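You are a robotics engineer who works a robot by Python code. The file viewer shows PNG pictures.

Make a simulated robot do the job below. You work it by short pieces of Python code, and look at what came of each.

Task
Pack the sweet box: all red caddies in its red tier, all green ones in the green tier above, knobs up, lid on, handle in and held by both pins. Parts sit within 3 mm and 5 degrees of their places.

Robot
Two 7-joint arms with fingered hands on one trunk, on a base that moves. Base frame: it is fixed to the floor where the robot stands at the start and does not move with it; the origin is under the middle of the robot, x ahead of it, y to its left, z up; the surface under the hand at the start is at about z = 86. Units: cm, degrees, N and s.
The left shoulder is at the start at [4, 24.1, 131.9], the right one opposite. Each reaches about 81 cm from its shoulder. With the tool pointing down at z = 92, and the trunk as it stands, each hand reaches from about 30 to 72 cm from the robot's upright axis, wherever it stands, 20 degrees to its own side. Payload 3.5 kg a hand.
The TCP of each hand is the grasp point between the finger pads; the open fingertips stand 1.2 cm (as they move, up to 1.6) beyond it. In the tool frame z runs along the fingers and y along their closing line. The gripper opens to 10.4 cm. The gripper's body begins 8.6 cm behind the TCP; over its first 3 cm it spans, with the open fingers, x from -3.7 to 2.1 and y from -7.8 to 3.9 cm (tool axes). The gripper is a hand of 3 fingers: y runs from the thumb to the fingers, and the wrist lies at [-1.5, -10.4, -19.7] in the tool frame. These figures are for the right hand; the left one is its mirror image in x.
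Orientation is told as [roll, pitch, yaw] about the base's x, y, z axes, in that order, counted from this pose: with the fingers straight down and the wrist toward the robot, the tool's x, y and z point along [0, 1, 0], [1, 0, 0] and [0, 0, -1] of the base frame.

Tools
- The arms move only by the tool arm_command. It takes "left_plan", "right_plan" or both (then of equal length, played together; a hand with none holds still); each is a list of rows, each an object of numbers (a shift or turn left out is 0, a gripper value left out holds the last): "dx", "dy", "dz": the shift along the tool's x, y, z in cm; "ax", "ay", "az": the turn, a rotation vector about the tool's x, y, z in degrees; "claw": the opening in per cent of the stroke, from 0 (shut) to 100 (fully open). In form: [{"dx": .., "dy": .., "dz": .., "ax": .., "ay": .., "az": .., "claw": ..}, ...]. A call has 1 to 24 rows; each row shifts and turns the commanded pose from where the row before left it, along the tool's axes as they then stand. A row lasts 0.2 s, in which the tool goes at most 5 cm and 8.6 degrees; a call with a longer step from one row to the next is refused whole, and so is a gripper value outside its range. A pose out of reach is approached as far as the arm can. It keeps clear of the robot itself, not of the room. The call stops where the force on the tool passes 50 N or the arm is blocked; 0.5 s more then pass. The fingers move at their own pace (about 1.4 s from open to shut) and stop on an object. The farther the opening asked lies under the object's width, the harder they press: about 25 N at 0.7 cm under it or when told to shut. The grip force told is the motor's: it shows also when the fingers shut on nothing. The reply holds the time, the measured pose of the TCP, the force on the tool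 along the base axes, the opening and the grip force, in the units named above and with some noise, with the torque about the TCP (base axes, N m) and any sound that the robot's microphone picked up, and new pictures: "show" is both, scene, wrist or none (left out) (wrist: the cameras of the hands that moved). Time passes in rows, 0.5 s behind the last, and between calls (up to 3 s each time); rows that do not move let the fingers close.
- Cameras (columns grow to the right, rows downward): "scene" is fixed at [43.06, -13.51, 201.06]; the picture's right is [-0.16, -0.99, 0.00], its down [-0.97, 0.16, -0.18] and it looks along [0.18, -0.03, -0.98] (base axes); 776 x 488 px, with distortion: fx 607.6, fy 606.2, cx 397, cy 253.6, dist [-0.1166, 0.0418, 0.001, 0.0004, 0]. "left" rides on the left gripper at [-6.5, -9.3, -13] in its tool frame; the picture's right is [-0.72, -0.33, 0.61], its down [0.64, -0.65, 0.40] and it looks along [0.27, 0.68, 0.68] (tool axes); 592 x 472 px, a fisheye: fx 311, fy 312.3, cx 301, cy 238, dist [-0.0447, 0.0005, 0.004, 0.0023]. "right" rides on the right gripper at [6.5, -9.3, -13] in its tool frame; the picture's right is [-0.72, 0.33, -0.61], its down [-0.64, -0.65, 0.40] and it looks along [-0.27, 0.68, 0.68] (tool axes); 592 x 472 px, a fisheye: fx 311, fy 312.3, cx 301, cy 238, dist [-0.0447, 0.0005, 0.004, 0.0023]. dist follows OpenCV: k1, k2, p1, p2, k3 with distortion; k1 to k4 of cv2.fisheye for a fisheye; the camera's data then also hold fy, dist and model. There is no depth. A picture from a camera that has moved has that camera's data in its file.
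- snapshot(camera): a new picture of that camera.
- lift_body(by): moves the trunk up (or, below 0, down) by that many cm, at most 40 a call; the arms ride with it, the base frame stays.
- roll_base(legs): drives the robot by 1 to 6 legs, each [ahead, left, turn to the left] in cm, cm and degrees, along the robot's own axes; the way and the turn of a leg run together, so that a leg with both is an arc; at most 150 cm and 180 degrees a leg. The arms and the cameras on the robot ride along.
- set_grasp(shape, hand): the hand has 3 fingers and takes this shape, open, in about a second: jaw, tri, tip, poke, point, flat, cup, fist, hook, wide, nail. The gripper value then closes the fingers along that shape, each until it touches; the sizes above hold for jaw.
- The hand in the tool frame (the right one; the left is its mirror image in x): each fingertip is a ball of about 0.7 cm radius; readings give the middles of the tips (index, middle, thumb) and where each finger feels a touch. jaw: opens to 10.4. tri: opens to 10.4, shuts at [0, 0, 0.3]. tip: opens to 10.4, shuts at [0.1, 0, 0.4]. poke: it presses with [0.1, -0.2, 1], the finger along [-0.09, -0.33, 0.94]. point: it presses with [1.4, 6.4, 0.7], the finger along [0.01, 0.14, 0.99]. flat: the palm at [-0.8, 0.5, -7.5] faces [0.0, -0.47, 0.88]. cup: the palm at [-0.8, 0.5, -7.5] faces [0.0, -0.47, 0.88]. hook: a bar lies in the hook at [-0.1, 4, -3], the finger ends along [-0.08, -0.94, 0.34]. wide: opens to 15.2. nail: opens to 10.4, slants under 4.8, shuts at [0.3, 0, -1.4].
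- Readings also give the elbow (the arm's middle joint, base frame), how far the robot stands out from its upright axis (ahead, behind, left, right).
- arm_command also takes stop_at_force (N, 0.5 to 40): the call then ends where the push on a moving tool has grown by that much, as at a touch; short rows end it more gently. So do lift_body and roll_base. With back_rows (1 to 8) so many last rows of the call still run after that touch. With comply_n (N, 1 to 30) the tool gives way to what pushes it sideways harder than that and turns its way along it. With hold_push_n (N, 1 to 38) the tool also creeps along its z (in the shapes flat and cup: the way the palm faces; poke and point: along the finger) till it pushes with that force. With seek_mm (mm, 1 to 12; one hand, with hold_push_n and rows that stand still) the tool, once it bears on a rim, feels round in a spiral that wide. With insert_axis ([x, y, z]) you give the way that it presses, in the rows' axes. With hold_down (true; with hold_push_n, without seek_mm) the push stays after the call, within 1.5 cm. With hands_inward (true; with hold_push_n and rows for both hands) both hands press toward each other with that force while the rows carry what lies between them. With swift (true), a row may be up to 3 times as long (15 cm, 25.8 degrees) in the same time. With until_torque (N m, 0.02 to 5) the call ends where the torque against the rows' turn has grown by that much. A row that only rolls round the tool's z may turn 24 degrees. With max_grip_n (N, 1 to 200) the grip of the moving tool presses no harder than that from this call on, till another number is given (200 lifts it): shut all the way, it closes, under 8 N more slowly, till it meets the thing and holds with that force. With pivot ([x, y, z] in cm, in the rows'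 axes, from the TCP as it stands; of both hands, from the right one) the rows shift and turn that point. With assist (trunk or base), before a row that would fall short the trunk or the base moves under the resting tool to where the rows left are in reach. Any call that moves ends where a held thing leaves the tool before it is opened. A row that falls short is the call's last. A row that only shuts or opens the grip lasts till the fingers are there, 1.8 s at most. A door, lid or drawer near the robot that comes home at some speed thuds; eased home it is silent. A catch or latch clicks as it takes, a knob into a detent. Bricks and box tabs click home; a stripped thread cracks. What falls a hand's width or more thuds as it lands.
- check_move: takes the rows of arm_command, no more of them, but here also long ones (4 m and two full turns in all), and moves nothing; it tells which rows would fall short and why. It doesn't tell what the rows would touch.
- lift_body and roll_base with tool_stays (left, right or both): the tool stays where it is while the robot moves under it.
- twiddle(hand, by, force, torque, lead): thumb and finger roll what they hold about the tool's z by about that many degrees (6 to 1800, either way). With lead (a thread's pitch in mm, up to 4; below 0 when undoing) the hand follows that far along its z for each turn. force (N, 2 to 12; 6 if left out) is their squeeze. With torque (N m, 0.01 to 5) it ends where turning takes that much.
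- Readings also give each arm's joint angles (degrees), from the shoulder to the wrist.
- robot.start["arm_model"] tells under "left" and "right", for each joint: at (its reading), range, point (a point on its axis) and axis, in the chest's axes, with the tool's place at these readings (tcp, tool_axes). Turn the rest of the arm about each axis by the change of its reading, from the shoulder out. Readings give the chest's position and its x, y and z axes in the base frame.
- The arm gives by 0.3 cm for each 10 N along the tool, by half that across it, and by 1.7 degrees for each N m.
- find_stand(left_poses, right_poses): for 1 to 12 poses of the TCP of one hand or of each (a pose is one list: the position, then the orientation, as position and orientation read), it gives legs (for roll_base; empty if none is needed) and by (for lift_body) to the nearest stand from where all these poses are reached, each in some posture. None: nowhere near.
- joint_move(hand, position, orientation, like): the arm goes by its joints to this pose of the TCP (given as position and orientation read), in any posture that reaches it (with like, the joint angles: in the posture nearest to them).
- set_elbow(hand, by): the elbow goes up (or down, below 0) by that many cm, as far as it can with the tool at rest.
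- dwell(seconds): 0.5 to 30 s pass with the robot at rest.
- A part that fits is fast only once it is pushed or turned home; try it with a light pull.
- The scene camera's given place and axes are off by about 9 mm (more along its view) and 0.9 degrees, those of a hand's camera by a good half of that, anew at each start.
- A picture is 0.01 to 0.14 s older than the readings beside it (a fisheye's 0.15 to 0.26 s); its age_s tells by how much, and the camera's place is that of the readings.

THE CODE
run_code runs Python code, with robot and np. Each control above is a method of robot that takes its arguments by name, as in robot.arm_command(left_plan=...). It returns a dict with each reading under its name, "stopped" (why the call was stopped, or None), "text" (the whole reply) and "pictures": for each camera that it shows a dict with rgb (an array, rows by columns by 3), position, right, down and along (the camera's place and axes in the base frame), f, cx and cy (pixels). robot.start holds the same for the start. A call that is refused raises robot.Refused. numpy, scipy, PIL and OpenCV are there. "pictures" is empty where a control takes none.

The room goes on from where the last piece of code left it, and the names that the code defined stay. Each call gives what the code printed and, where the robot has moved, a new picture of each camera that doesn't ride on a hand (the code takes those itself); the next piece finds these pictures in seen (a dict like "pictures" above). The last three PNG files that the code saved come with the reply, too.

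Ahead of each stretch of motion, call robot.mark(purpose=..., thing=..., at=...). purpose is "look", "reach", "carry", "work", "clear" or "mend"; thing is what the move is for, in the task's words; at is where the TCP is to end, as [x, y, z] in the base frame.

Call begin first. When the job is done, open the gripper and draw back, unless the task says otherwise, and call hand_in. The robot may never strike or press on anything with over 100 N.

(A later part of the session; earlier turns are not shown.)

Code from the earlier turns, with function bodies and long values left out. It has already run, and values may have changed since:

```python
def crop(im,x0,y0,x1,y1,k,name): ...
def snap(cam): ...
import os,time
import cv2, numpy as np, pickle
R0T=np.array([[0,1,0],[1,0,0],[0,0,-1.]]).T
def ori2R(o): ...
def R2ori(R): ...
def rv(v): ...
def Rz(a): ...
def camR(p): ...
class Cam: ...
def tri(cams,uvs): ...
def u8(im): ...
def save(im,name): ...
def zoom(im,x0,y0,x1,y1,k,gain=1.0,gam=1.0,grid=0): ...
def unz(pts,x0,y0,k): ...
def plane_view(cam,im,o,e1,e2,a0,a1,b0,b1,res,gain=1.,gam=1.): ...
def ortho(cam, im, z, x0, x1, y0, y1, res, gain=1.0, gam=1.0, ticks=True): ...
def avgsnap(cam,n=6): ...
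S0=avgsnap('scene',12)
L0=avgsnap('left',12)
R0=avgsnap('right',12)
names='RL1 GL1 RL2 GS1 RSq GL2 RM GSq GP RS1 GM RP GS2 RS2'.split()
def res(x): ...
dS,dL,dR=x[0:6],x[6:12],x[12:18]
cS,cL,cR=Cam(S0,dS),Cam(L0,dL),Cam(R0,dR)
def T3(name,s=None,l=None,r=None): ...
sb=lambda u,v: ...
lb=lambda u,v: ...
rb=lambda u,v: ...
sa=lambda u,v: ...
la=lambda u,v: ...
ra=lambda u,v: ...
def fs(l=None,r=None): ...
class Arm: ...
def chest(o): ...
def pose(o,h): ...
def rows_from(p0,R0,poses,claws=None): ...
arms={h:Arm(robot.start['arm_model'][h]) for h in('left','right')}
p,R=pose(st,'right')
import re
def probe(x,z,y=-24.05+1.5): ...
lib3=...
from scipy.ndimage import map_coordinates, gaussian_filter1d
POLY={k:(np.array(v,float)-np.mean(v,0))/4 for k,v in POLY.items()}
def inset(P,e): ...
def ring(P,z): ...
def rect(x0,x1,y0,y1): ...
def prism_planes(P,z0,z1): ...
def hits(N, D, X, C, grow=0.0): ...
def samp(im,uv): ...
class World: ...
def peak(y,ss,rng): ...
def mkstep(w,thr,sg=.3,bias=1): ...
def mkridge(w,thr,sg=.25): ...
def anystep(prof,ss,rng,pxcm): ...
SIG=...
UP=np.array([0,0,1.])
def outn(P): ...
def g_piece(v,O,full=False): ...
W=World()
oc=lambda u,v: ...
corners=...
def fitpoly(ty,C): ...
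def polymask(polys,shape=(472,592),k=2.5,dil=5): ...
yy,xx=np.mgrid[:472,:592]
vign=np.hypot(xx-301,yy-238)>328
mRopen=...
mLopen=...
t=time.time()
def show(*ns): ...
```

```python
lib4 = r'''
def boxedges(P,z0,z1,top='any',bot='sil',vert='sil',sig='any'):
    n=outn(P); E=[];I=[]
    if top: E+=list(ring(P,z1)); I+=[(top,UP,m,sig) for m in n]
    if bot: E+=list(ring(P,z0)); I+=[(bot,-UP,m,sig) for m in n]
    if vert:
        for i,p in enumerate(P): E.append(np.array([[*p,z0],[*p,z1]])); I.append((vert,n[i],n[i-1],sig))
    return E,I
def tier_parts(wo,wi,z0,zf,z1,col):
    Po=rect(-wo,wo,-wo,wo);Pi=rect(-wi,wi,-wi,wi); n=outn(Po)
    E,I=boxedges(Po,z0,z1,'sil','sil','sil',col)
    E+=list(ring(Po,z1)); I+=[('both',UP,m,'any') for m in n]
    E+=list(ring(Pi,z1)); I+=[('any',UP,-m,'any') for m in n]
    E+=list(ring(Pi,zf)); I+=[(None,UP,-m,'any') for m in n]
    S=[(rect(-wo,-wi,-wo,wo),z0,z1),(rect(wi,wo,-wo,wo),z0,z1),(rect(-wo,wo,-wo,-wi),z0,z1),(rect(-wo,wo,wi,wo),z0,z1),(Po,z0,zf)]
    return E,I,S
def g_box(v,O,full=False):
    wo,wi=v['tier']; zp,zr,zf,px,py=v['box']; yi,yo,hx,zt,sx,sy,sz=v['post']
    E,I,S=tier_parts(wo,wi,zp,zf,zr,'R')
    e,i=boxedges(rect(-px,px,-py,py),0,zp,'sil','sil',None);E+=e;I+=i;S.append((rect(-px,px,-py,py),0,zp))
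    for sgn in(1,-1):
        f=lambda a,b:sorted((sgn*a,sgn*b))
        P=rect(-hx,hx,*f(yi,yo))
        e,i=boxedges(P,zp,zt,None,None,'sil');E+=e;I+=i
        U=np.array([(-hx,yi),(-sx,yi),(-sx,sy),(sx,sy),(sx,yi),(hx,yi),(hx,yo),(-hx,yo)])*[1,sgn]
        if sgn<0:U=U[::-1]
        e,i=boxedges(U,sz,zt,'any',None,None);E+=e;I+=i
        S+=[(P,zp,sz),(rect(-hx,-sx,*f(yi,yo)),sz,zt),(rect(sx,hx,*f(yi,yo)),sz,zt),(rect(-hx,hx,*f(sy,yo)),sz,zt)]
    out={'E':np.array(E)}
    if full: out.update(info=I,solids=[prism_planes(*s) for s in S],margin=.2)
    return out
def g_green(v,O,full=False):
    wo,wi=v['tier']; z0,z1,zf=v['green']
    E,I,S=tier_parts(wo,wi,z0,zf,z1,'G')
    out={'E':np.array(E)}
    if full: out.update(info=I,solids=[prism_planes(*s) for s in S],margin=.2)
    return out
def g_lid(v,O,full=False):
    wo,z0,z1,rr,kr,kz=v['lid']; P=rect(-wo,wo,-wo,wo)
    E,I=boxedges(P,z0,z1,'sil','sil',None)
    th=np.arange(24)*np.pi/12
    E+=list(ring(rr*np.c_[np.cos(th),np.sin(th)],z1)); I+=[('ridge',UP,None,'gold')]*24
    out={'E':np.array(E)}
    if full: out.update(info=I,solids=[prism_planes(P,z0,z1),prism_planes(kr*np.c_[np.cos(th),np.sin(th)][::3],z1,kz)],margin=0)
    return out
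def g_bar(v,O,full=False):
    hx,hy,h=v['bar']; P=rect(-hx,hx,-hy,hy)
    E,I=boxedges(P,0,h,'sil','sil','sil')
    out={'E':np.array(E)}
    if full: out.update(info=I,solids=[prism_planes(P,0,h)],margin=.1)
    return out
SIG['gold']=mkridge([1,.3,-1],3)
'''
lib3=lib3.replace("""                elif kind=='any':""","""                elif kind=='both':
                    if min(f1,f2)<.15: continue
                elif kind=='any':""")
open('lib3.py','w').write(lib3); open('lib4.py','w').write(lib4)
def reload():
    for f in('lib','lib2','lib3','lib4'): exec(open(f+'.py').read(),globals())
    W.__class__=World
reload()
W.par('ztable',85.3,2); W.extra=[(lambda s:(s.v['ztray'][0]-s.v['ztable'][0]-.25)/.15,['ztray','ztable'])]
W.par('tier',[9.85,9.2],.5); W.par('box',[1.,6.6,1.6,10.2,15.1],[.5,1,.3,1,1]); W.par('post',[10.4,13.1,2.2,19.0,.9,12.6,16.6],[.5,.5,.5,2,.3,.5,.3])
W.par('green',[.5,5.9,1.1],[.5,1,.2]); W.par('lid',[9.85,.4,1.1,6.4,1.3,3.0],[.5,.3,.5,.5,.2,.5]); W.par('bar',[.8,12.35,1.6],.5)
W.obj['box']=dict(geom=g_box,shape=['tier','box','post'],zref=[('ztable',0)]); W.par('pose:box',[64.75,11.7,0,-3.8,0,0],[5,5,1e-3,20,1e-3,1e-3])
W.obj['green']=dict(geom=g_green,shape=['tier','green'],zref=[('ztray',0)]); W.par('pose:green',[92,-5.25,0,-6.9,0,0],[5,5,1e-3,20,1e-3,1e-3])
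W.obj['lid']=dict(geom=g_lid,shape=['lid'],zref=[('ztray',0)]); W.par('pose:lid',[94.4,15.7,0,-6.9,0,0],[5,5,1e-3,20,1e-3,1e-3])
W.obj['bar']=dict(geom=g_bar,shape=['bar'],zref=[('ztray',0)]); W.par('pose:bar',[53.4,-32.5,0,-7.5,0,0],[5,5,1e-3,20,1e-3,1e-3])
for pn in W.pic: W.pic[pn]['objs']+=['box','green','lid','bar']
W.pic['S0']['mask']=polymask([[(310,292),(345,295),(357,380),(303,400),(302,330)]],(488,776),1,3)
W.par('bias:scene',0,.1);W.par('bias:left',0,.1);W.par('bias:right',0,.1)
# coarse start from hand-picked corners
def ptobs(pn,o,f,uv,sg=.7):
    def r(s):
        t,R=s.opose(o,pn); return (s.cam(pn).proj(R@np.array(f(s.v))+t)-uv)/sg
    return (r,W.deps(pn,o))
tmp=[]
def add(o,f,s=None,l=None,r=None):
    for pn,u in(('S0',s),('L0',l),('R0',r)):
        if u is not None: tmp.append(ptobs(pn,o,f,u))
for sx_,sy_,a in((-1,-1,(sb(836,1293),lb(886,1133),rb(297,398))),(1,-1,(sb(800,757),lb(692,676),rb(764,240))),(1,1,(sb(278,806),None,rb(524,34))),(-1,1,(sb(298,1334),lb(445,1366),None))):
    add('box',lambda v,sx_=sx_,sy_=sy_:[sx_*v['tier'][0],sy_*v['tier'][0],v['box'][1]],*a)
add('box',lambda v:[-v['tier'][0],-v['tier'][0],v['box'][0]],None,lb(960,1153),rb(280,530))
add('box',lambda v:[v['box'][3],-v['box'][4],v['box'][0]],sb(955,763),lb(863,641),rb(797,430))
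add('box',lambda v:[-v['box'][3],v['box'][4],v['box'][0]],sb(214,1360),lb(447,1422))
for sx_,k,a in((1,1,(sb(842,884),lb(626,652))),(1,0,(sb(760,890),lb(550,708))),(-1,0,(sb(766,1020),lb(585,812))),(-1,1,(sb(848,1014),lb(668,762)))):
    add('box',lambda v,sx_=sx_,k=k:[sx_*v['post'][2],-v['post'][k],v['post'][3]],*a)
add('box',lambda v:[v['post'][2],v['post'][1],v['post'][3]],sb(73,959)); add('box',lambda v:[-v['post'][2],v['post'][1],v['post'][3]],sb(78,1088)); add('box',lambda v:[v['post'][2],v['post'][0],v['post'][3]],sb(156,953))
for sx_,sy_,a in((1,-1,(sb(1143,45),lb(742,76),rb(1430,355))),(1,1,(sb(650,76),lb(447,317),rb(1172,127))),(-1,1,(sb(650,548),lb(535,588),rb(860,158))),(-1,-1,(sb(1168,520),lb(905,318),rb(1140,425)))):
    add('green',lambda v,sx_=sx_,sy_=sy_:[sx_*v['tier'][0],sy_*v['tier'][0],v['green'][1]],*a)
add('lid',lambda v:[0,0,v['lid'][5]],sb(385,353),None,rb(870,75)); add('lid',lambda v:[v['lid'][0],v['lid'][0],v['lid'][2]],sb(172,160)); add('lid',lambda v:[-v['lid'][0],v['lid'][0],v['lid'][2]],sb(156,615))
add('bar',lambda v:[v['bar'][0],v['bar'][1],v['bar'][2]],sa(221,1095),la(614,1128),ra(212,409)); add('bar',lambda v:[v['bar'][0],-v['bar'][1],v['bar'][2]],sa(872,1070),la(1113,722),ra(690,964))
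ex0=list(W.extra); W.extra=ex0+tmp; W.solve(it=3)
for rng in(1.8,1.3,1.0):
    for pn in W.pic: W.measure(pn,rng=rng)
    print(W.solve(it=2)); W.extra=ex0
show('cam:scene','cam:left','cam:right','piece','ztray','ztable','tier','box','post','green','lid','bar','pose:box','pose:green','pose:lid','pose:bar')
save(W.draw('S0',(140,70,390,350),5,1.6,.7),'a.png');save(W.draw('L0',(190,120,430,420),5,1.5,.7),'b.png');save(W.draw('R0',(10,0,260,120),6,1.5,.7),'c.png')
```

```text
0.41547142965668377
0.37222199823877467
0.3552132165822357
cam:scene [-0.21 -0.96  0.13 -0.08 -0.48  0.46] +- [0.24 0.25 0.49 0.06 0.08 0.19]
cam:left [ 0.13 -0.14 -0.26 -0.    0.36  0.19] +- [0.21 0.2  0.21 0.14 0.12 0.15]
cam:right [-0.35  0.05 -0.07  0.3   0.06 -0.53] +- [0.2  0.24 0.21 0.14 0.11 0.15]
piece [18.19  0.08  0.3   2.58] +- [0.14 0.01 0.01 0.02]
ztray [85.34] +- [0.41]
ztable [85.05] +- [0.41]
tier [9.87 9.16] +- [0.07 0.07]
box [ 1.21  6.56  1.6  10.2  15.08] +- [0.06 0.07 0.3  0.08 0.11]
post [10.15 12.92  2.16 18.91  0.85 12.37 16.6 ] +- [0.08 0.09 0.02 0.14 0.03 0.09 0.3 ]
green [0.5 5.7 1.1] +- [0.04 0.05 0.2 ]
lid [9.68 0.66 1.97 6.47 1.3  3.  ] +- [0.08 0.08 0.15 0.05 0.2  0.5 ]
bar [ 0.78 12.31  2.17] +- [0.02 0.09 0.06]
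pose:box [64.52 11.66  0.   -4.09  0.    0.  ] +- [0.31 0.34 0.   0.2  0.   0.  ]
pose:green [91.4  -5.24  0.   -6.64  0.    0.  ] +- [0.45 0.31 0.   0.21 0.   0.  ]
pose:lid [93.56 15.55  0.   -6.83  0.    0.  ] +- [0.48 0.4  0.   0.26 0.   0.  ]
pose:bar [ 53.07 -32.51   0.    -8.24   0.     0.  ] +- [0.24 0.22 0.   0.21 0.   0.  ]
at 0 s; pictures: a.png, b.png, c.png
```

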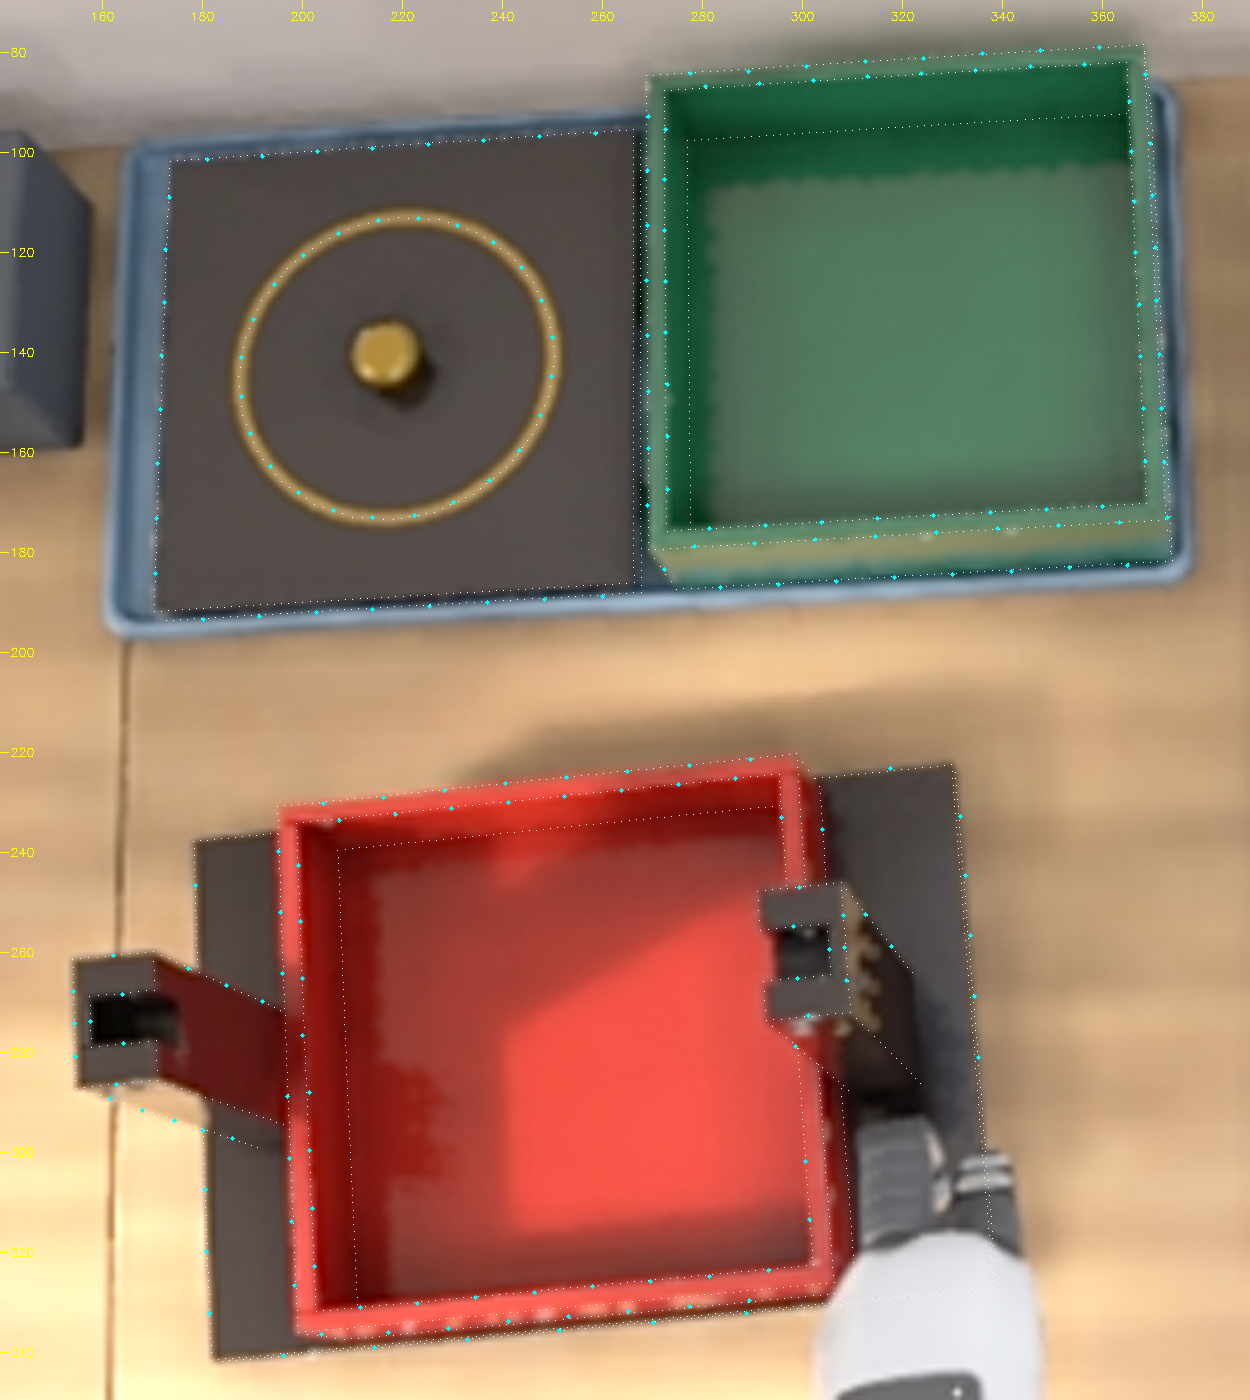

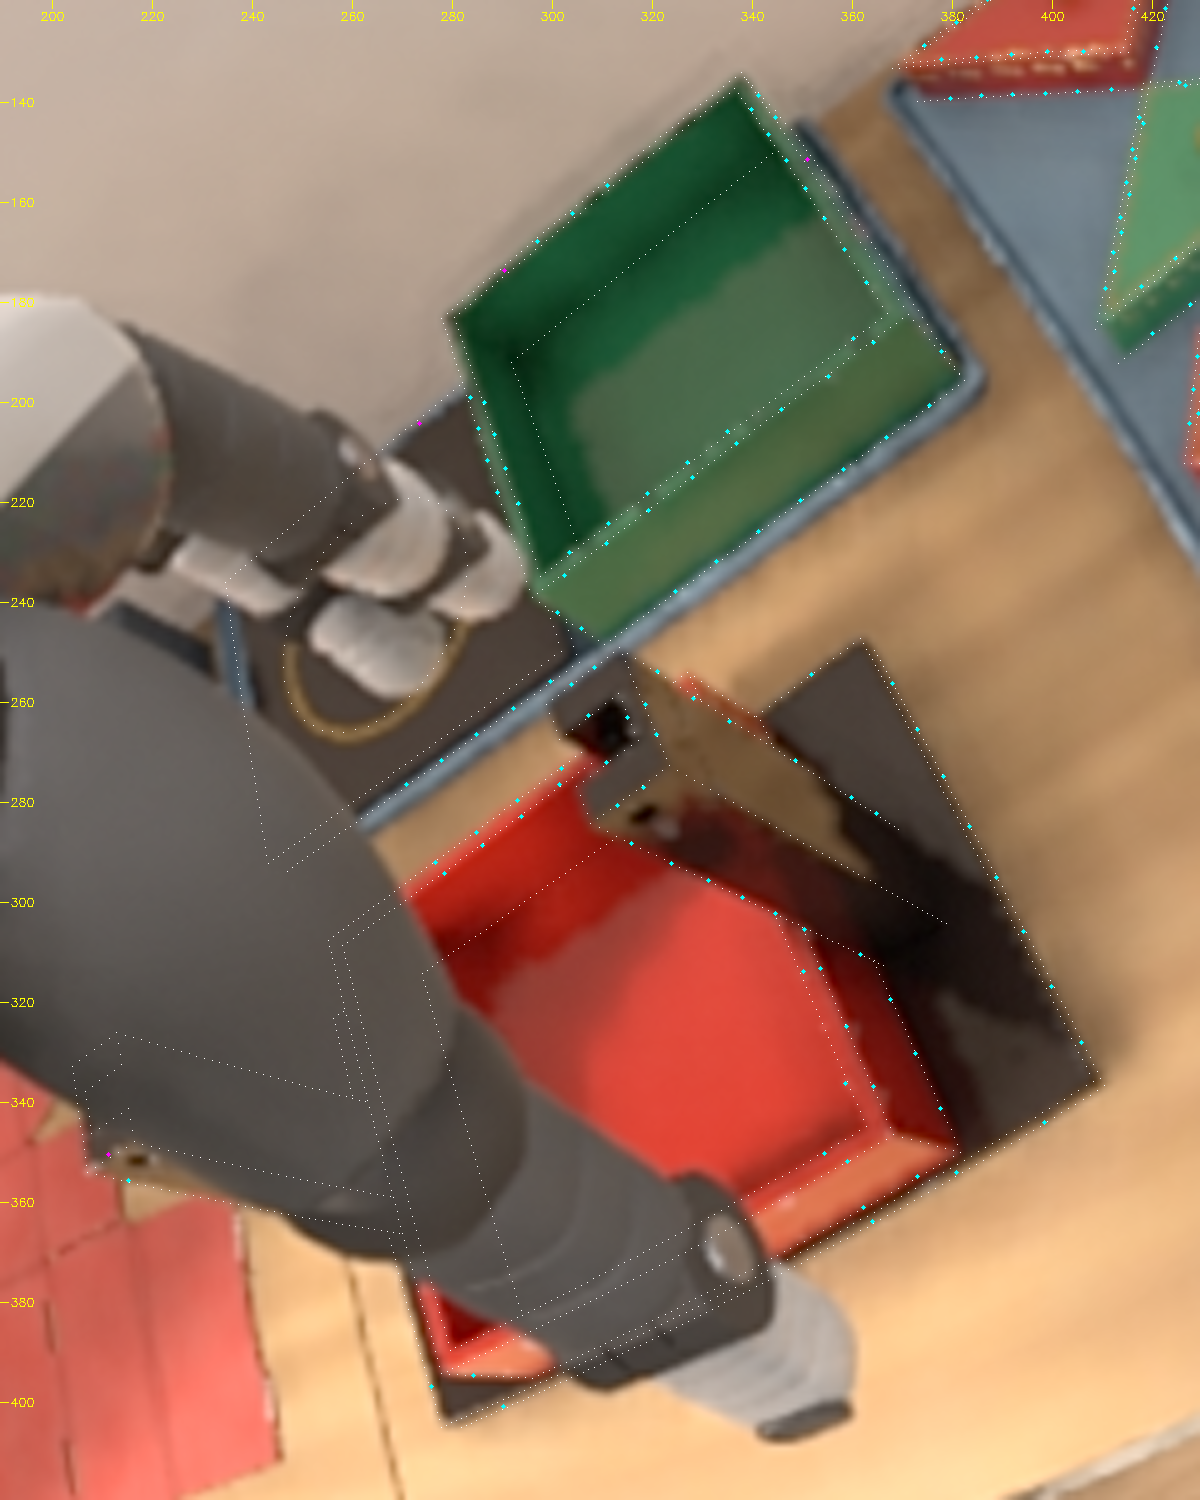

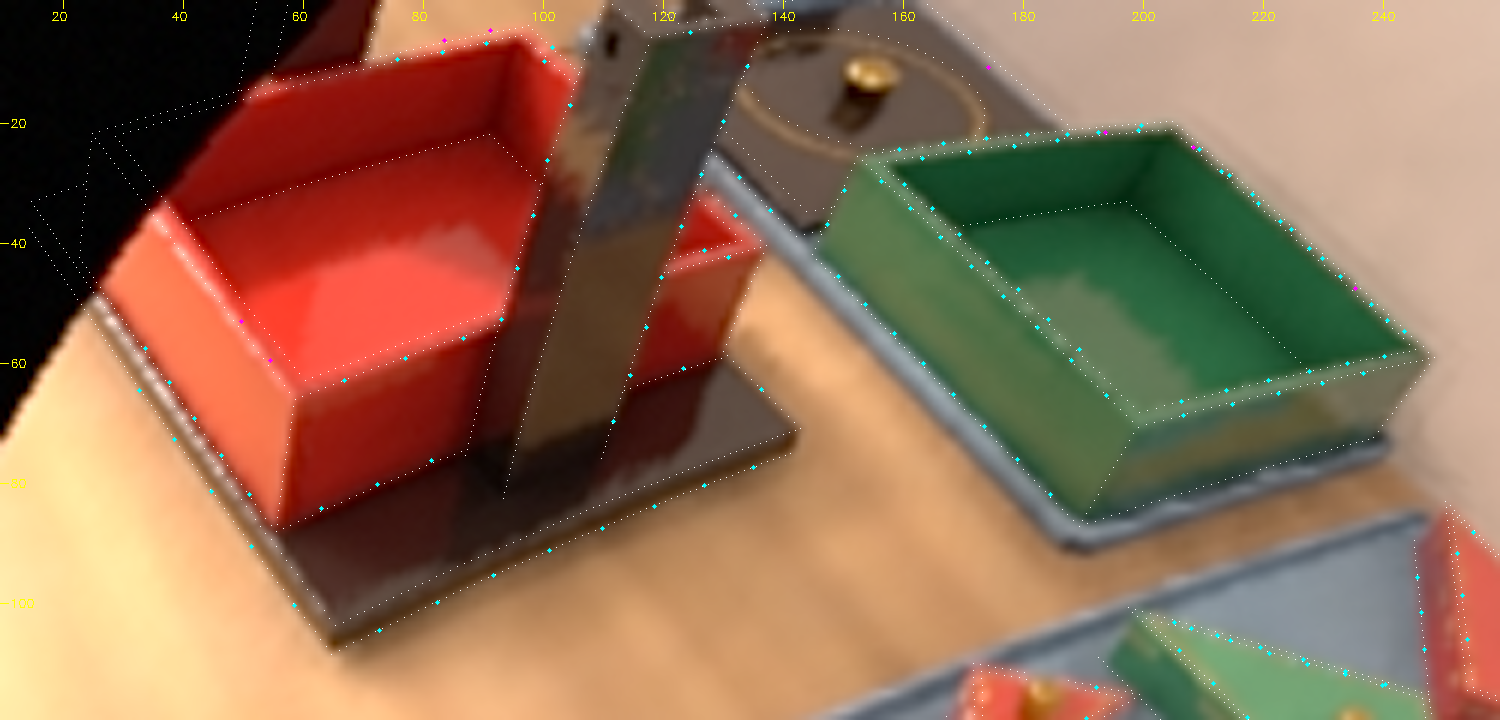

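```python
lib5 = r'''
def layout(mirror,rot,a=1.):
    Ls={'La':('L',[(0,0),(4,0),(2,2)]),'Lb':('L',[(0,0),(2,2),(0,4)]),'M':('M',[(4,2),(4,4),(2,4)]),'Q':('Q',[(2,2),(3,1),(4,2),(3,3)]),
        'Se':('S',[(3,1),(4,0),(4,2)]),'Sc':('S',[(2,2),(3,3),(1,3)]),'P':('P',[(0,4),(1,3),(3,3),(2,4)])}
    out={}
    for k,(t,C) in Ls.items():
        C=(np.array(C,float)-2)/4
        if mirror: C=C*[1,-1]
        C=C@Rz(rot)[:2,:2].T; c=C.mean(0); C=C[np.argsort(np.arctan2(*(C-c).T[::-1]))]; sols=[]
        for tt in ([t] if t!='P' else 'Pp'):
            for ang in range(-135,181,45):
                Q=POLY[tt]@Rz(ang)[:2,:2].T
                if min(np.abs(np.roll(Q,j,0)-(C-c)).max() for j in range(len(C)))<1e-6: sols.append((tt,ang))
        out[k]=(sols[0][0],c*a,[s[1] for s in sols])
    return out
def wrap(a): return (np.asarray(a)+180)%360-180
def seg_sph(a,b,r0,r1,n): return [(*(np.array(a)+(np.array(b)-np.array(a))*t),r0+(r1-r0)*t) for t in np.linspace(0,1,n)]
def hand_spheres(h='right',op=1.3):
    y=op/2+.7; S=[]
    for x0,x1 in((.6,.8),(-1.1,-1.7)):
        S+=seg_sph((x0,y,.4),((x0+x1)/2,2.6+y*.7,-3.8),.72,.95,5)+seg_sph(((x0+x1)/2,2.6+y*.7,-3.8),(x1,3,-8),.95,1.1,4)
    S+=seg_sph((0,-y,.3),(.3,-1.8-y*.55,-3.8),.75,1.1,5)+seg_sph((.3,-1.8-y*.55,-3.8),(.3,-3.2,-8),1.2,2.,4)
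    S+=seg_sph((-.6,1.5,-9),(-1.2,-4,-11.5),2.7,3.2,4)+[(-1.5,-6.3,-14.2,4.0),(-1.5,-8.3,-17,3.9),(-1.5,-10.4,-19.7,4.6)]
    S+=seg_sph((2,-7.5,-14),(6.5,-9.8,-13.8),.8,.8,4)+[(6.8,-10,-13.7,2.0)]
    S=np.array(S)
    if h=='left': S[:,0]*=-1
    return S
def sdbox(X,lo,hi):
    d=np.maximum(np.array(lo)-X,X-np.array(hi)); return np.linalg.norm(np.maximum(d,0),axis=-1)+np.minimum(d.max(-1),0)
def box_clear(X,r,green=False,walls=True):
    t,R=W.opose('box'); Y=(X-t)@R; yi,yo,hx,zt=W.v['post'][:4]; wo,wi=W.v['tier']; zr=W.v['box'][1]+(5.2 if green else 0)
    A=Y.copy();A[:,:2]=np.abs(A[:,:2])
    dp=(sdbox(A,[-hx,yi,0],[hx,yo,zt])-r).min()
    dw=(np.minimum(sdbox(A,[-wo,wi,0],[wo,wo,zr]),sdbox(A,[wi,-wo,0],[wo,wo,zr]))-r).min()
    return dp,dw
TN=np.array([np.cos(np.radians(-6.8)),np.sin(np.radians(-6.8)),0]); TV=np.array([-TN[1],TN[0],0])
def arm_spheres(h,q,cp,cR):
    a,B,P,A=arms[h].fk(q,True); P=cp+P@cR.T
    return np.array(seg_sph(P[1],P[3],6.5,5.5,7)+seg_sph(P[3],P[5],5.5,4.3,9)),P
def chest_guess(bx,by,hd,lift):
    x=2.05-.27*lift+.0012*lift**2; tilt=np.degrees(np.arcsin(x/37.6))
    return np.array([bx,by,0])+Rz(hd)@[x,0,131.89+lift],Rz(hd)@rv([0,tilt,0])
'''
open('lib5.py','w').write(lib5)
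def reload():
    for f in('lib','lib2','lib3','lib4','lib5'): exec(open(f+'.py').read(),globals())
    W.__class__=World
reload()
for m in(0,1): print(m,layout(m,0,18.2))
HS=hand_spheres()
tb,Rb=W.opose('box'); yb=W.v['pose:box'][3]
def place_ok(c,psi,green,op=2.4):
    z=W.v['box'][2]+2.58+1.0+(5.2 if green else 0); p=tb+Rb@[c[0],c[1],z]; R=ori2R([0,0,psi+yb]); H=hand_spheres('right',op)
    return box_clear(p+H[:,:3]@R.T,H[:,3],green)
psis=np.arange(-60,131,10)
print(psis)
for col,m in(('R',None),('G',None)):
    ty=W.obj[col+'P']['type']; m=[k for k in(0,1) if layout(k,0)['P'][0]==ty][0]
    for rot in(0,90,180,270):
        print(col,'mirror',m,'rot',rot)
        for k,(t,c,angs) in layout(m,rot,18.2).items():
            cl=np.array([place_ok(c,ps,col=='G') for ps in psis])
            cand=[n for n in names if n[0]==col and W.obj[n]['type']==t]
            dl={n:[int(wrap(a+yb-W.v['pose:'+n][3])) for a in angs] for n in cand}
            print('  ',k.ljust(2),np.round(c,1),''.join('#' if (a>1 and b>.3) else ('+' if a>.3 and b>-.1 else '.') for a,b in cl),dl)
```

```text
0 {'La': ('L', array([ 0.  , -6.07]), [0]), 'Lb': ('L', array([-6.07,  0.  ]), [-90]), 'M': ('M', array([6.07, 6.07]), [-45]), 'Q': ('Q', array([4.55, 0.  ]), [-135, -45, 45, 135]), 'Se': ('S', array([ 7.58, -4.55]), [90]), 'Sc': ('S', array([0.  , 3.03]), [180]), 'P': ('p', array([-2.27,  6.82]), [0, 180])}
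1 {'La': ('L', array([0.  , 6.07]), [180]), 'Lb': ('L', array([-6.07,  0.  ]), [-90]), 'M': ('M', array([ 6.07, -6.07]), [-135]), 'Q': ('Q', array([4.55, 0.  ]), [-135, -45, 45, 135]), 'Se': ('S', array([7.58, 4.55]), [90]), 'Sc': ('S', array([ 0.  , -3.03]), [0]), 'P': ('P', array([-2.27, -6.82]), [0, 180])}
[-60 -50 -40 -30 -20 -10   0  10  20  30  40  50  60  70  80  90 100 110 120 130]
R mirror 0 rot 0
   La [ 0.  -6.1] ....++.............. {'RL1': [-86], 'RL2': [4]}
   Lb [-6.1  0. ] ###+++..++#####+.+++ {'RL1': [-176], 'RL2': [-85]}
   M  [6.1 6.1] .................... {'RM': [25]}
   Q  [4.6 0. ] +....+####++.......# {'RSq': [-143, -53, 36, 126]}
   Se [ 7.6 -4.6] ................++.. {'RS1': [86], 'RS2': [-158]}
   Sc [0. 3.] ...##############... {'RS1': [176], 'RS2': [-68]}
   P  [-2.3  6.8] ...+###++........... {'RP': [85, -94]}
R mirror 0 rot 90
   La [ 6.1 -0. ] ++...........+....## {'RL1': [3], 'RL2': [94]}
   Lb [-0.  -6.1] ....++.............. {'RL1': [-86], 'RL2': [4]}
   M  [-6.1  6.1] +##+++..+++......... {'RM': [115]}
   Q  [0.  4.6] ..+#########++++++++ {'RSq': [-143, -53, 36, 126]}
   Se [4.6 7.6] .................... {'RS1': [176], 'RS2': [-68]}
   Sc [-3.  0.] ..##########+....+.. {'RS1': [-93], 'RS2': [21]}
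   P  [-6.8 -2.3] #+..........+#+..... {'RP': [-4, 175]}
R mirror 0 rot 180
   La [0.  6.1] ....+####+.......... {'RL1': [93], 'RL2': [-175]}
   Lb [ 6.1 -0. ] ++...........+....## {'RL1': [3], 'RL2': [94]}
   M  [-6.1 -6.1] ....++..++##++...... {'RM': [-154]}
   Q  [-4.6  0. ] .############+...++. {'RSq': [-143, -53, 36, 126]}
   Se [-7.6  4.6] ..............++.... {'RS1': [-93], 'RS2': [21]}
   Sc [-0. -3.] ...#####+........... {'RS1': [-3], 'RS2': [111]}
   P  [ 2.3 -6.8] .................... {'RP': [85, -94]}
R mirror 0 rot 270
   La [-6.1  0. ] ###+++..++#####+.+++ {'RL1': [-176], 'RL2': [-85]}
   Lb [0.  6.1] ....+####+.......... {'RL1': [93], 'RL2': [-175]}
   M  [ 6.1 -6.1] .................++# {'RM': [-64]}
   Q  [-0.  -4.6] ++#####+............ {'RSq': [-143, -53, 36, 126]}
   Se [-4.6 -7.6] .................... {'RS1': [-3], 'RS2': [111]}
   Sc [ 3. -0.] .....#####++........ {'RS1': [86], 'RS2': [-158]}
   P  [6.8 2.3] ...............+..#+ {'RP': [-4, 175]}
G mirror 1 rot 0
   La [0.  6.1] ....+####+.......... {'GL1': [83], 'GL2': [-89]}
   Lb [-6.1  0. ] ###+++..++########++ {'GL1': [173], 'GL2': [0]}
   M  [ 6.1 -6.1] .............++..++# {'GM': [-37]}
   Q  [4.6 0. ] #################### {'GSq': [-155, -65, 24, 114]}
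   Se [7.6 4.6] ................++.. {'GS1': [-176], 'GS2': [-5]}
   Sc [ 0. -3.] #############+###### {'GS1': [93], 'GS2': [-95]}
   P  [-2.3 -6.8] .................... {'GP': [69, -110]}
G mirror 1 rot 90
   La [-6.1  0. ] ###+++..++########++ {'GL1': [173], 'GL2': [0]}
   Lb [-0.  -6.1] ....++++............ {'GL1': [-96], 'GL2': [90]}
   M  [6.1 6.1] .................... {'GM': [52]}
   Q  [0.  4.6] ++##########++++++++ {'GSq': [-155, -65, 24, 114]}
   Se [-4.5  7.6] .....++............. {'GS1': [-86], 'GS2': [84]}
   Sc [ 3. -0.] #################### {'GS1': [-176], 'GS2': [-5]}
   P  [ 6.8 -2.3] ...............+###+ {'GP': [-20, 159]}
G mirror 1 rot 180
   La [-0.  -6.1] ....++++............ {'GL1': [-96], 'GL2': [90]}
   Lb [ 6.1 -0. ] ++...........+###### {'GL1': [-6], 'GL2': [-179]}
   M  [-6.1  6.1] +##+++..+++......... {'GM': [142]}
   Q  [-4.6  0. ] #################### {'GSq': [-155, -65, 24, 114]}
   Se [-7.6 -4.5] ..............++.... {'GS1': [3], 'GS2': [174]}
   Sc [0. 3.] #################### {'GS1': [-86], 'GS2': [84]}
   P  [2.3 6.8] .....+##+........... {'GP': [69, -110]}
G mirror 1 rot 270
   La [ 6.1 -0. ] ++...........+###### {'GL1': [-6], 'GL2': [-179]}
   Lb [0.  6.1] ....+####+.......... {'GL1': [83], 'GL2': [-89]}
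   M  [-6.1 -6.1] ....++..++##+++..... {'GM': [-127]}
   Q  [-0.  -4.6] ++#######++.....++++ {'GSq': [-155, -65, 24, 114]}
   Se [ 4.5 -7.6] .................... {'GS1': [93], 'GS2': [-95]}
   Sc [-3.  0.] #################### {'GS1': [3], 'GS2': [174]}
   P  [-6.8  2.3] #+..........+####+.. {'GP': [-20, 159]}
at 0 s; pictures: none, as the robot has not moved
```

```python
A_=arms['right']
def elbow_opts(h,p,R,cp,cR,nsw=13):
    """closed-form-ish: sample elbow swivel, solve by IK from seeds; returns feasible joint sets"""
    arm=arms[h]; pc=cR.T@(p-cp); Rc=cR.T@R; sg=1 if h=='left' else -1
    w=pc+Rc@np.array([1.5*sg,-10.44,-19.72]); sh=arm.pt[1]; d=w-sh; D=np.linalg.norm(d)
    if D>57.3: return []
    out=[]
    for s in SEEDS[h]:
        q,e=arm.ik(pc,Rc,s,it=30,marg=5)
        if e<.05: out.append(q)
    return out
SEEDS={'left':[np.array([101,10,-79.7,80,-119,80,-95.]),np.array([70,40,-60,70,-90,40,-90.]),np.array([60,60,-60,60,0,-30,-120.])]}
# find a natural right-arm seed
cp,cR_=chest_guess(0,0,0,-15)
rng_=np.random.default_rng(0)
for i in range(14):
    q0=rng_.uniform(A_.rng[:,0]*.8,A_.rng[:,1]*.8)
    q,e=A_.ik(cR_.T@(np.array([62,-20,90])-cp),cR_.T@ori2R([0,0,0]),q0,it=100,marg=5)
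    if e<.05: print(q.round(),(cp+cR_@A_.fk(q,True)[2][3]).round())
```

```text
[ 47. -17.  13.  94. -17. -91. -13.] [ 28. -16.  95.]
[  73.   38.  -65.   94. -138.   75. -129.] [ 31. -41. 106.]
[  87.   41.  -85.   94. -131.   66. -120.] [ 32. -42. 111.]
[ 47.   7. -12.  94.   7. -93.  13.] [ 29. -27.  94.]
[ 60.  31. -44.  94.  32. -83.  40.] [ 30. -38. 101.]
[ 87.  41. -85.  94.  49. -66.  60.] [ 32. -42. 111.]
at 0 s; pictures: none, as the robot has not moved
```

```python
lib6 = r'''
def rotv(a,th):
    K=np.array([[0,-a[2],a[1]],[a[2],0,-a[0]],[-a[1],a[0],0]]); th=np.asarray(th)[...,None,None]
    return np.eye(3)+np.sin(th)*K+(1-np.cos(th))*(K@K)
def ang_about(a,u,v):
    return np.arctan2(np.cross(u,v)@a,(u*v).sum(-1)-(u@a)*(v@a))
def dec3(R,a1,a2,a3,br):
    t=R@a3; A=a1@a3-(a1@a2)*(a2@a3); B=a1@np.cross(a2,a3); C=t@a1-(a1@a2)*(a2@a3)
    th2=np.arctan2(B,A)+br*np.arccos(np.clip(C/np.hypot(A,B),-1,1)); R2=rotv(a2,th2)
    th1=ang_about(a1,R2@a3,t); R3=np.swapaxes(rotv(a1,th1)@R2,-1,-2)@R
    th3=ang_about(a3,np.broadcast_to(a2,t.shape),R3@a2)
    return np.degrees(np.stack([th1,th2,th3],-1))
SW=np.arange(-30,171,10.)
def aik(h,p,R,cp,cR,sw=SW):
    """returns q[nsw,4 branches,7], margin[nsw,4], elbow[nsw,3], wrist; swivel 0 = elbow down, 90 = outward"""
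    arm=arms[h]; pc=cR.T@(p-cp); Rc=cR.T@R; S=arm.pt[1]; E0=arm.pt[3]; W0=arm.pt[5]; Rt=Rc@arm.T.T
    w=pc+Rt@(W0-arm.tcp); d=w-S; D=np.linalg.norm(d)
    if not hasattr(arm,'tab'):
        q4=np.linspace(12,144,133); arm.tab=(np.linalg.norm(E0-S+rotv(arm.ax[3],np.radians(q4-arm.at[3]))@(W0-E0),axis=1)[::-1],q4[::-1])
    if D>arm.tab[0][-1] or D<arm.tab[0][0]: return None
    q4=np.interp(D,*arm.tab); R4=rotv(arm.ax[3],np.radians(q4-arm.at[3])); w4=E0-S+R4@(W0-E0)
    f1=w4/np.linalg.norm(w4); f2=(E0-S)-((E0-S)@f1)*f1; f2/=np.linalg.norm(f2); F=np.stack([f1,f2,np.cross(f1,f2)],1)
    g1=d/D; dn=cR.T@[0,0,-1.]; dn=dn-(dn@g1)*g1; dn/=np.linalg.norm(dn); out=np.cross(g1,dn)*(-1 if h=='right' else 1)
    s=np.radians(sw)[:,None]; g2=np.cos(s)*dn+np.sin(s)*out
    G=np.stack([np.broadcast_to(g1,g2.shape),g2,np.cross(g1,g2)],-1); Rs=G@F.T
    Rw=np.swapaxes(Rs@R4,-1,-2)@Rt; Q=[]
    for b1 in(1,-1):
        qs=dec3(Rs,*arm.ax[:3],b1)
        for b2 in(1,-1):
            Q.append(wrap(np.c_[qs,np.full(len(sw),q4-arm.at[3]),dec3(Rw,*arm.ax[4:],b2)]+arm.at))
    Q=np.stack(Q,1); mg=np.minimum(Q-arm.rng[:,0],arm.rng[:,1]-Q).min(-1)
    return Q,mg,cp+(S+Rs@(E0-S))@cR.T,cp+cR@w
'''
open('lib6.py','w').write(lib6)
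def reload():
    for f in('lib','lib2','lib3','lib4','lib5','lib6'): exec(open(f+'.py').read(),globals())
    W.__class__=World
reload()
Q,mg,el,w=aik('right',np.array([62,-20,90.]),ori2R([0,0,0]),cp,cR_)
for s,q,m,e in list(zip(SW,Q,mg,el))[::3]: print(s,q[np.argmax(m)].round(),m.round(),e.round(),cp+cR_@A_.fk(q[np.argmax(m)])[0])
yaws=np.arange(-120,141,10)
def yawline(h,p,cp,cR,zmin=100):
    s=''
    for y in yaws:
        r=aik(h,np.array(p,float),ori2R([0,0,y]),cp,cR)
        if r is None: s+='.';continue
        Q,mg,el,w=r; ok=(el[:,2]>zmin)&(SW>=20)&(SW<=130); m=mg[ok].max() if ok.any() else -1
        s+='#' if (m>20 and Q[0,0,3]>30) else ('+' if m>5 else '-')
    return s
def standinfo(u,v,hd,lift):
    b=u*TN+v*TV; cp,cR=chest_guess(b[0],b[1],hd,lift); print('STAND',u,v,hd,lift,b[:2],'shoulder',(cp+cR@[2,-24,0]).round())
    print(' '*9+''.join('0' if y==0 else ('|' if y%90==0 else ' ') for y in yaws))
    for n in ('RL1','GL1','RL2','GL2','RM','GM','RP','RS1','RS2'): print(n.ljust(8),yawline('right',[*W.v['pose:'+n][:2],89],cp,cR))
    for c in((6,0),(-6,0),(0,7),(0,-7)): print(str(c).ljust(8),yawline('right',tb+Rb@[*c,5.2],cp,cR,104))
    print('pins    ',yawline('right',[52,-57,88],cp,cR)); print('postL   ',yawline('right',tb+Rb@[-6,11.5,18],cp,cR,104)); print('postR   ',yawline('right',tb+Rb@[-6,-11.5,18],cp,cR,104))
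standinfo(16,-5,15,-20); standinfo(16,-10,30,-20); standinfo(16,-5,-7,-25)
```

```text
-30.0 [ 49. -23.  20.  94. 158.  88. 160.] [-134. -134.    0.    0.] [ 28. -13.  96.] [ 62. -20.  90.]
0.0 [ 46.  -2.  -3.  94.  -2. -93.   3.] [-155. -155.  -14.   21.] [ 28. -23.  94.] [ 62. -20.  90.]
30.0 [ 51.  18. -25.  94.  18. -90.  25.] [-63. -63.   2.  25.] [ 29. -32.  96.] [ 62. -20.  90.]
60.0 [ 66.  35. -53.  94.  36. -79.  45.] [-48. -48.  20.  36.] [ 31. -39. 103.] [ 62. -20.  90.]
90.0 [ 91.  41. -91.  94.  51. -64.  62.] [-23. -23.  35.  50.] [ 33. -42. 113.] [ 62. -20.  90.]
120.0 [ 116.   34. -128.   94. -118.   45. -102.] [ 1.  1. 19. 19.] [ 34. -39. 122.] [ 62. -20.  90.]
150.0 [ 131.   18. -156.   94. -113.   24.  -85.] [-15. -15.  -9.  -9.] [ 35. -32. 129.] [ 62. -20.  90.]
STAND 16 -5 15 -20 [15.3  -6.86] shoulder [ 31. -27. 111.]
            |        0        |     
RL1      .....#############.........
GL1      ...#############+..........
RL2      +###############...........
GL2      ++++++####################+
RM       +++#####++++##############+
GM       ######+++###############+++
RP       ++++++--.........-++++#####
RS1      ++++++++++++++++++#########
RS2      #+++--....--++++###########
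(6, 0)   ......--+++###############.
(-6, 0)  .-------+++++##############
(0, 7)   ........---++++#########++.
(0, -7)  -++++++++##################
pins     ++++++++++++++++++#########
postL    ..........----+++++++++++-.
postR    -----+++++###+++++++#######
STAND 16 -10 30 -20 [ 14.7  -11.82] shoulder [ 35. -28. 111.]
            |        0        |     
RL1      ..+#################+......
GL1      +++###############+........
RL2      #################+.........
GL2      ++++#######################
RM       #####++++++++++############
GM       ###++++++++++++++#++######+
RP       ++++--.............--++++##
RS1      ++++++++++------++++#######
RS2      ++-.........--+++++++++####
(6, 0)   .....++++##################
(-6, 0)  ---++++++++################
(0, 7)   .......-++++###############
(0, -7)  +++++++####################
pins     ++---.---++++++++++++++++++
postL    .........---+++###########+
postR    ++--+++++++#++++++++++#####
STAND 16 -5 -7 -25 [15.3  -6.86] shoulder [ 24. -32. 106.]
            |        0        |     
RL1      ...........++..............
GL1      .......######+.............
RL2      ...+##########+............
GL2      ..++##################.....
RM       ++++####################++-
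GM       ++++##################++++-
RP       ++++###+++++++++++#########
RS1      +++++######################
RS2      +++++++++++++++##########++
(6, 0)   ...........----------......
(-6, 0)  .......---------+++++++---.
(0, 7)   ............---------......
(0, -7)  .....-------+++++####++++-.
pins     +++++++++++++#############+
postL    ................---........
postR    ..-------+++++###########++
at 0 s; pictures: none, as the robot has not moved
```

```python
import itertools
SWg=np.arange(40,131,15.)
yg=np.arange(-120,131,10)
def quality(p,y,cp,cR,post=False,zmin=101):
    r=aik('right',np.array(p,float),ori2R([0,0,y]),cp,cR,SWg)
    if r is None: return -50
    Q,mg,el,w=r; q=Q[:,3]; m=np.minimum(q-A_.rng[:,0],A_.rng[:,1]-q); m[:,3]=np.minimum(q[:,3]-15,144-q[:,3]+5); m=m.min(1)
    m=np.minimum(m,(el[:,2]-zmin)*4+10)
    if post:
        X=el[:,None]+(w-el)[:,None]*np.linspace(0,1,8)[None,:,None]; Y=(X-tb)@Rb; Y[...,:2]=np.abs(Y[...,:2])
        m=np.minimum(m,(sdbox(Y,[-2.2,10.1,0],[2.2,12.9,19]).min(1)-5)*8)
    return m.max()
def allowed(k,c,green):
    out=[]
    for ps in yg:
        dp,dw=place_ok(c,ps,green,2.2)
        if dp<.8: continue
        par=0 if abs(c[1])>abs(c[0]) else 90
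        off=abs((ps-par+90)%180-90)
        if k=='Se' and off>10: continue
        if k=='P' and off>40: continue
        out.append(ps)
    return out
mir={col:[k for k in(0,1) if layout(k,0)['P'][0]==W.obj[col+'P']['type']][0] for col in'RG'}
ALW={(col,rot,k):allowed(k,c,col=='G') for col in'RG' for rot in(0,90,180,270) for k,(t,c,a) in layout(mir[col],rot,18.2).items()}
def evalstand(u,v,hd,lift,cols='RG'):
    b=u*TN+v*TV; cp,cR=chest_guess(b[0],b[1],hd,lift); out={}
    for col in cols:
        pk={n:np.array([quality([*W.v['pose:'+n][:2],89],y,cp,cR) for y in yg]) for n in names if n[0]==col}
        best=None
        for rot in((0,90,180) if col=='R' else (0,90,180,270)):
            lay=layout(mir[col],rot,18.2); tab={}
            for k,(t,c,angs) in lay.items():
                pl={ps:quality(tb+Rb@[*c,5.2+5.2*(col=='G')],ps+yb,cp,cR,True) for ps in ALW[(col,rot,k)] if -45<ps<125}
                for n in pk:
                    if W.obj[n]['type']!=t: continue
                    op=[(-99,0,0)]
                    for a in angs:
                        d=wrap(a+yb-W.v['pose:'+n][3])
                        for dd in(d,d-360*np.sign(d)):
                            for ps,q in pl.items():
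                                y=ps+yb-dd
                                if yg[0]<=y<=yg[-1]: op.append((round(min(q,np.interp(y,yg,pk[n])),0),int(y),int(ps)))
                    tab[(k,n)]=max(op)
            for Ls in((1,2),(2,1)):
                for Ss in((1,2),(2,1)):
                    asg={'La':col+'L%d'%Ls[0],'Lb':col+'L%d'%Ls[1],'Se':col+'S%d'%Ss[0],'Sc':col+'S%d'%Ss[1],'M':col+'M','Q':col+'Sq','P':col+'P'}
                    r={k+':'+n:tab[(k,n)] for k,n in asg.items()}; ms=np.array([x[0] for x in r.values()]); sc=ms.min()+.1*np.minimum(ms,30).mean()
                    if best is None or sc>best[0]: best=(sc,rot,r)
        out[col]=best
    return out
t=time.time(); print(evalstand(15,-5,15,-15)); print(time.time()-t)
```

```text
{'R': (np.float64(-98.5), 90, {'La:RL1': (np.float64(23.0), 2, 10), 'Lb:RL2': (-99, 0, 0), 'Se:RS2': (np.float64(9.0), 74, 10), 'Sc:RS1': (np.float64(34.0), 129, 40), 'M:RM': (np.float64(25.0), -39, 80), 'Q:RSq': (np.float64(25.0), 9, 50), 'P:RP': (np.float64(22.0), 70, 70)}), 'G': (np.float64(-98.05714285714286), 0, {'La:GL1': (np.float64(18.0), -68, 20), 'Lb:GL2': (np.float64(41.0), 85, 90), 'Se:GS2': (np.float64(27.0), 81, 80), 'Sc:GS1': (np.float64(47.0), -18, 80), 'M:GM': (np.float64(30.0), 33, 0), 'Q:GSq': (np.float64(38.0), 60, 90), 'P:GP': (-99, 0, 0)})}
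0.6982624530792236
at 0 s; pictures: none, as the robot has not moved
```

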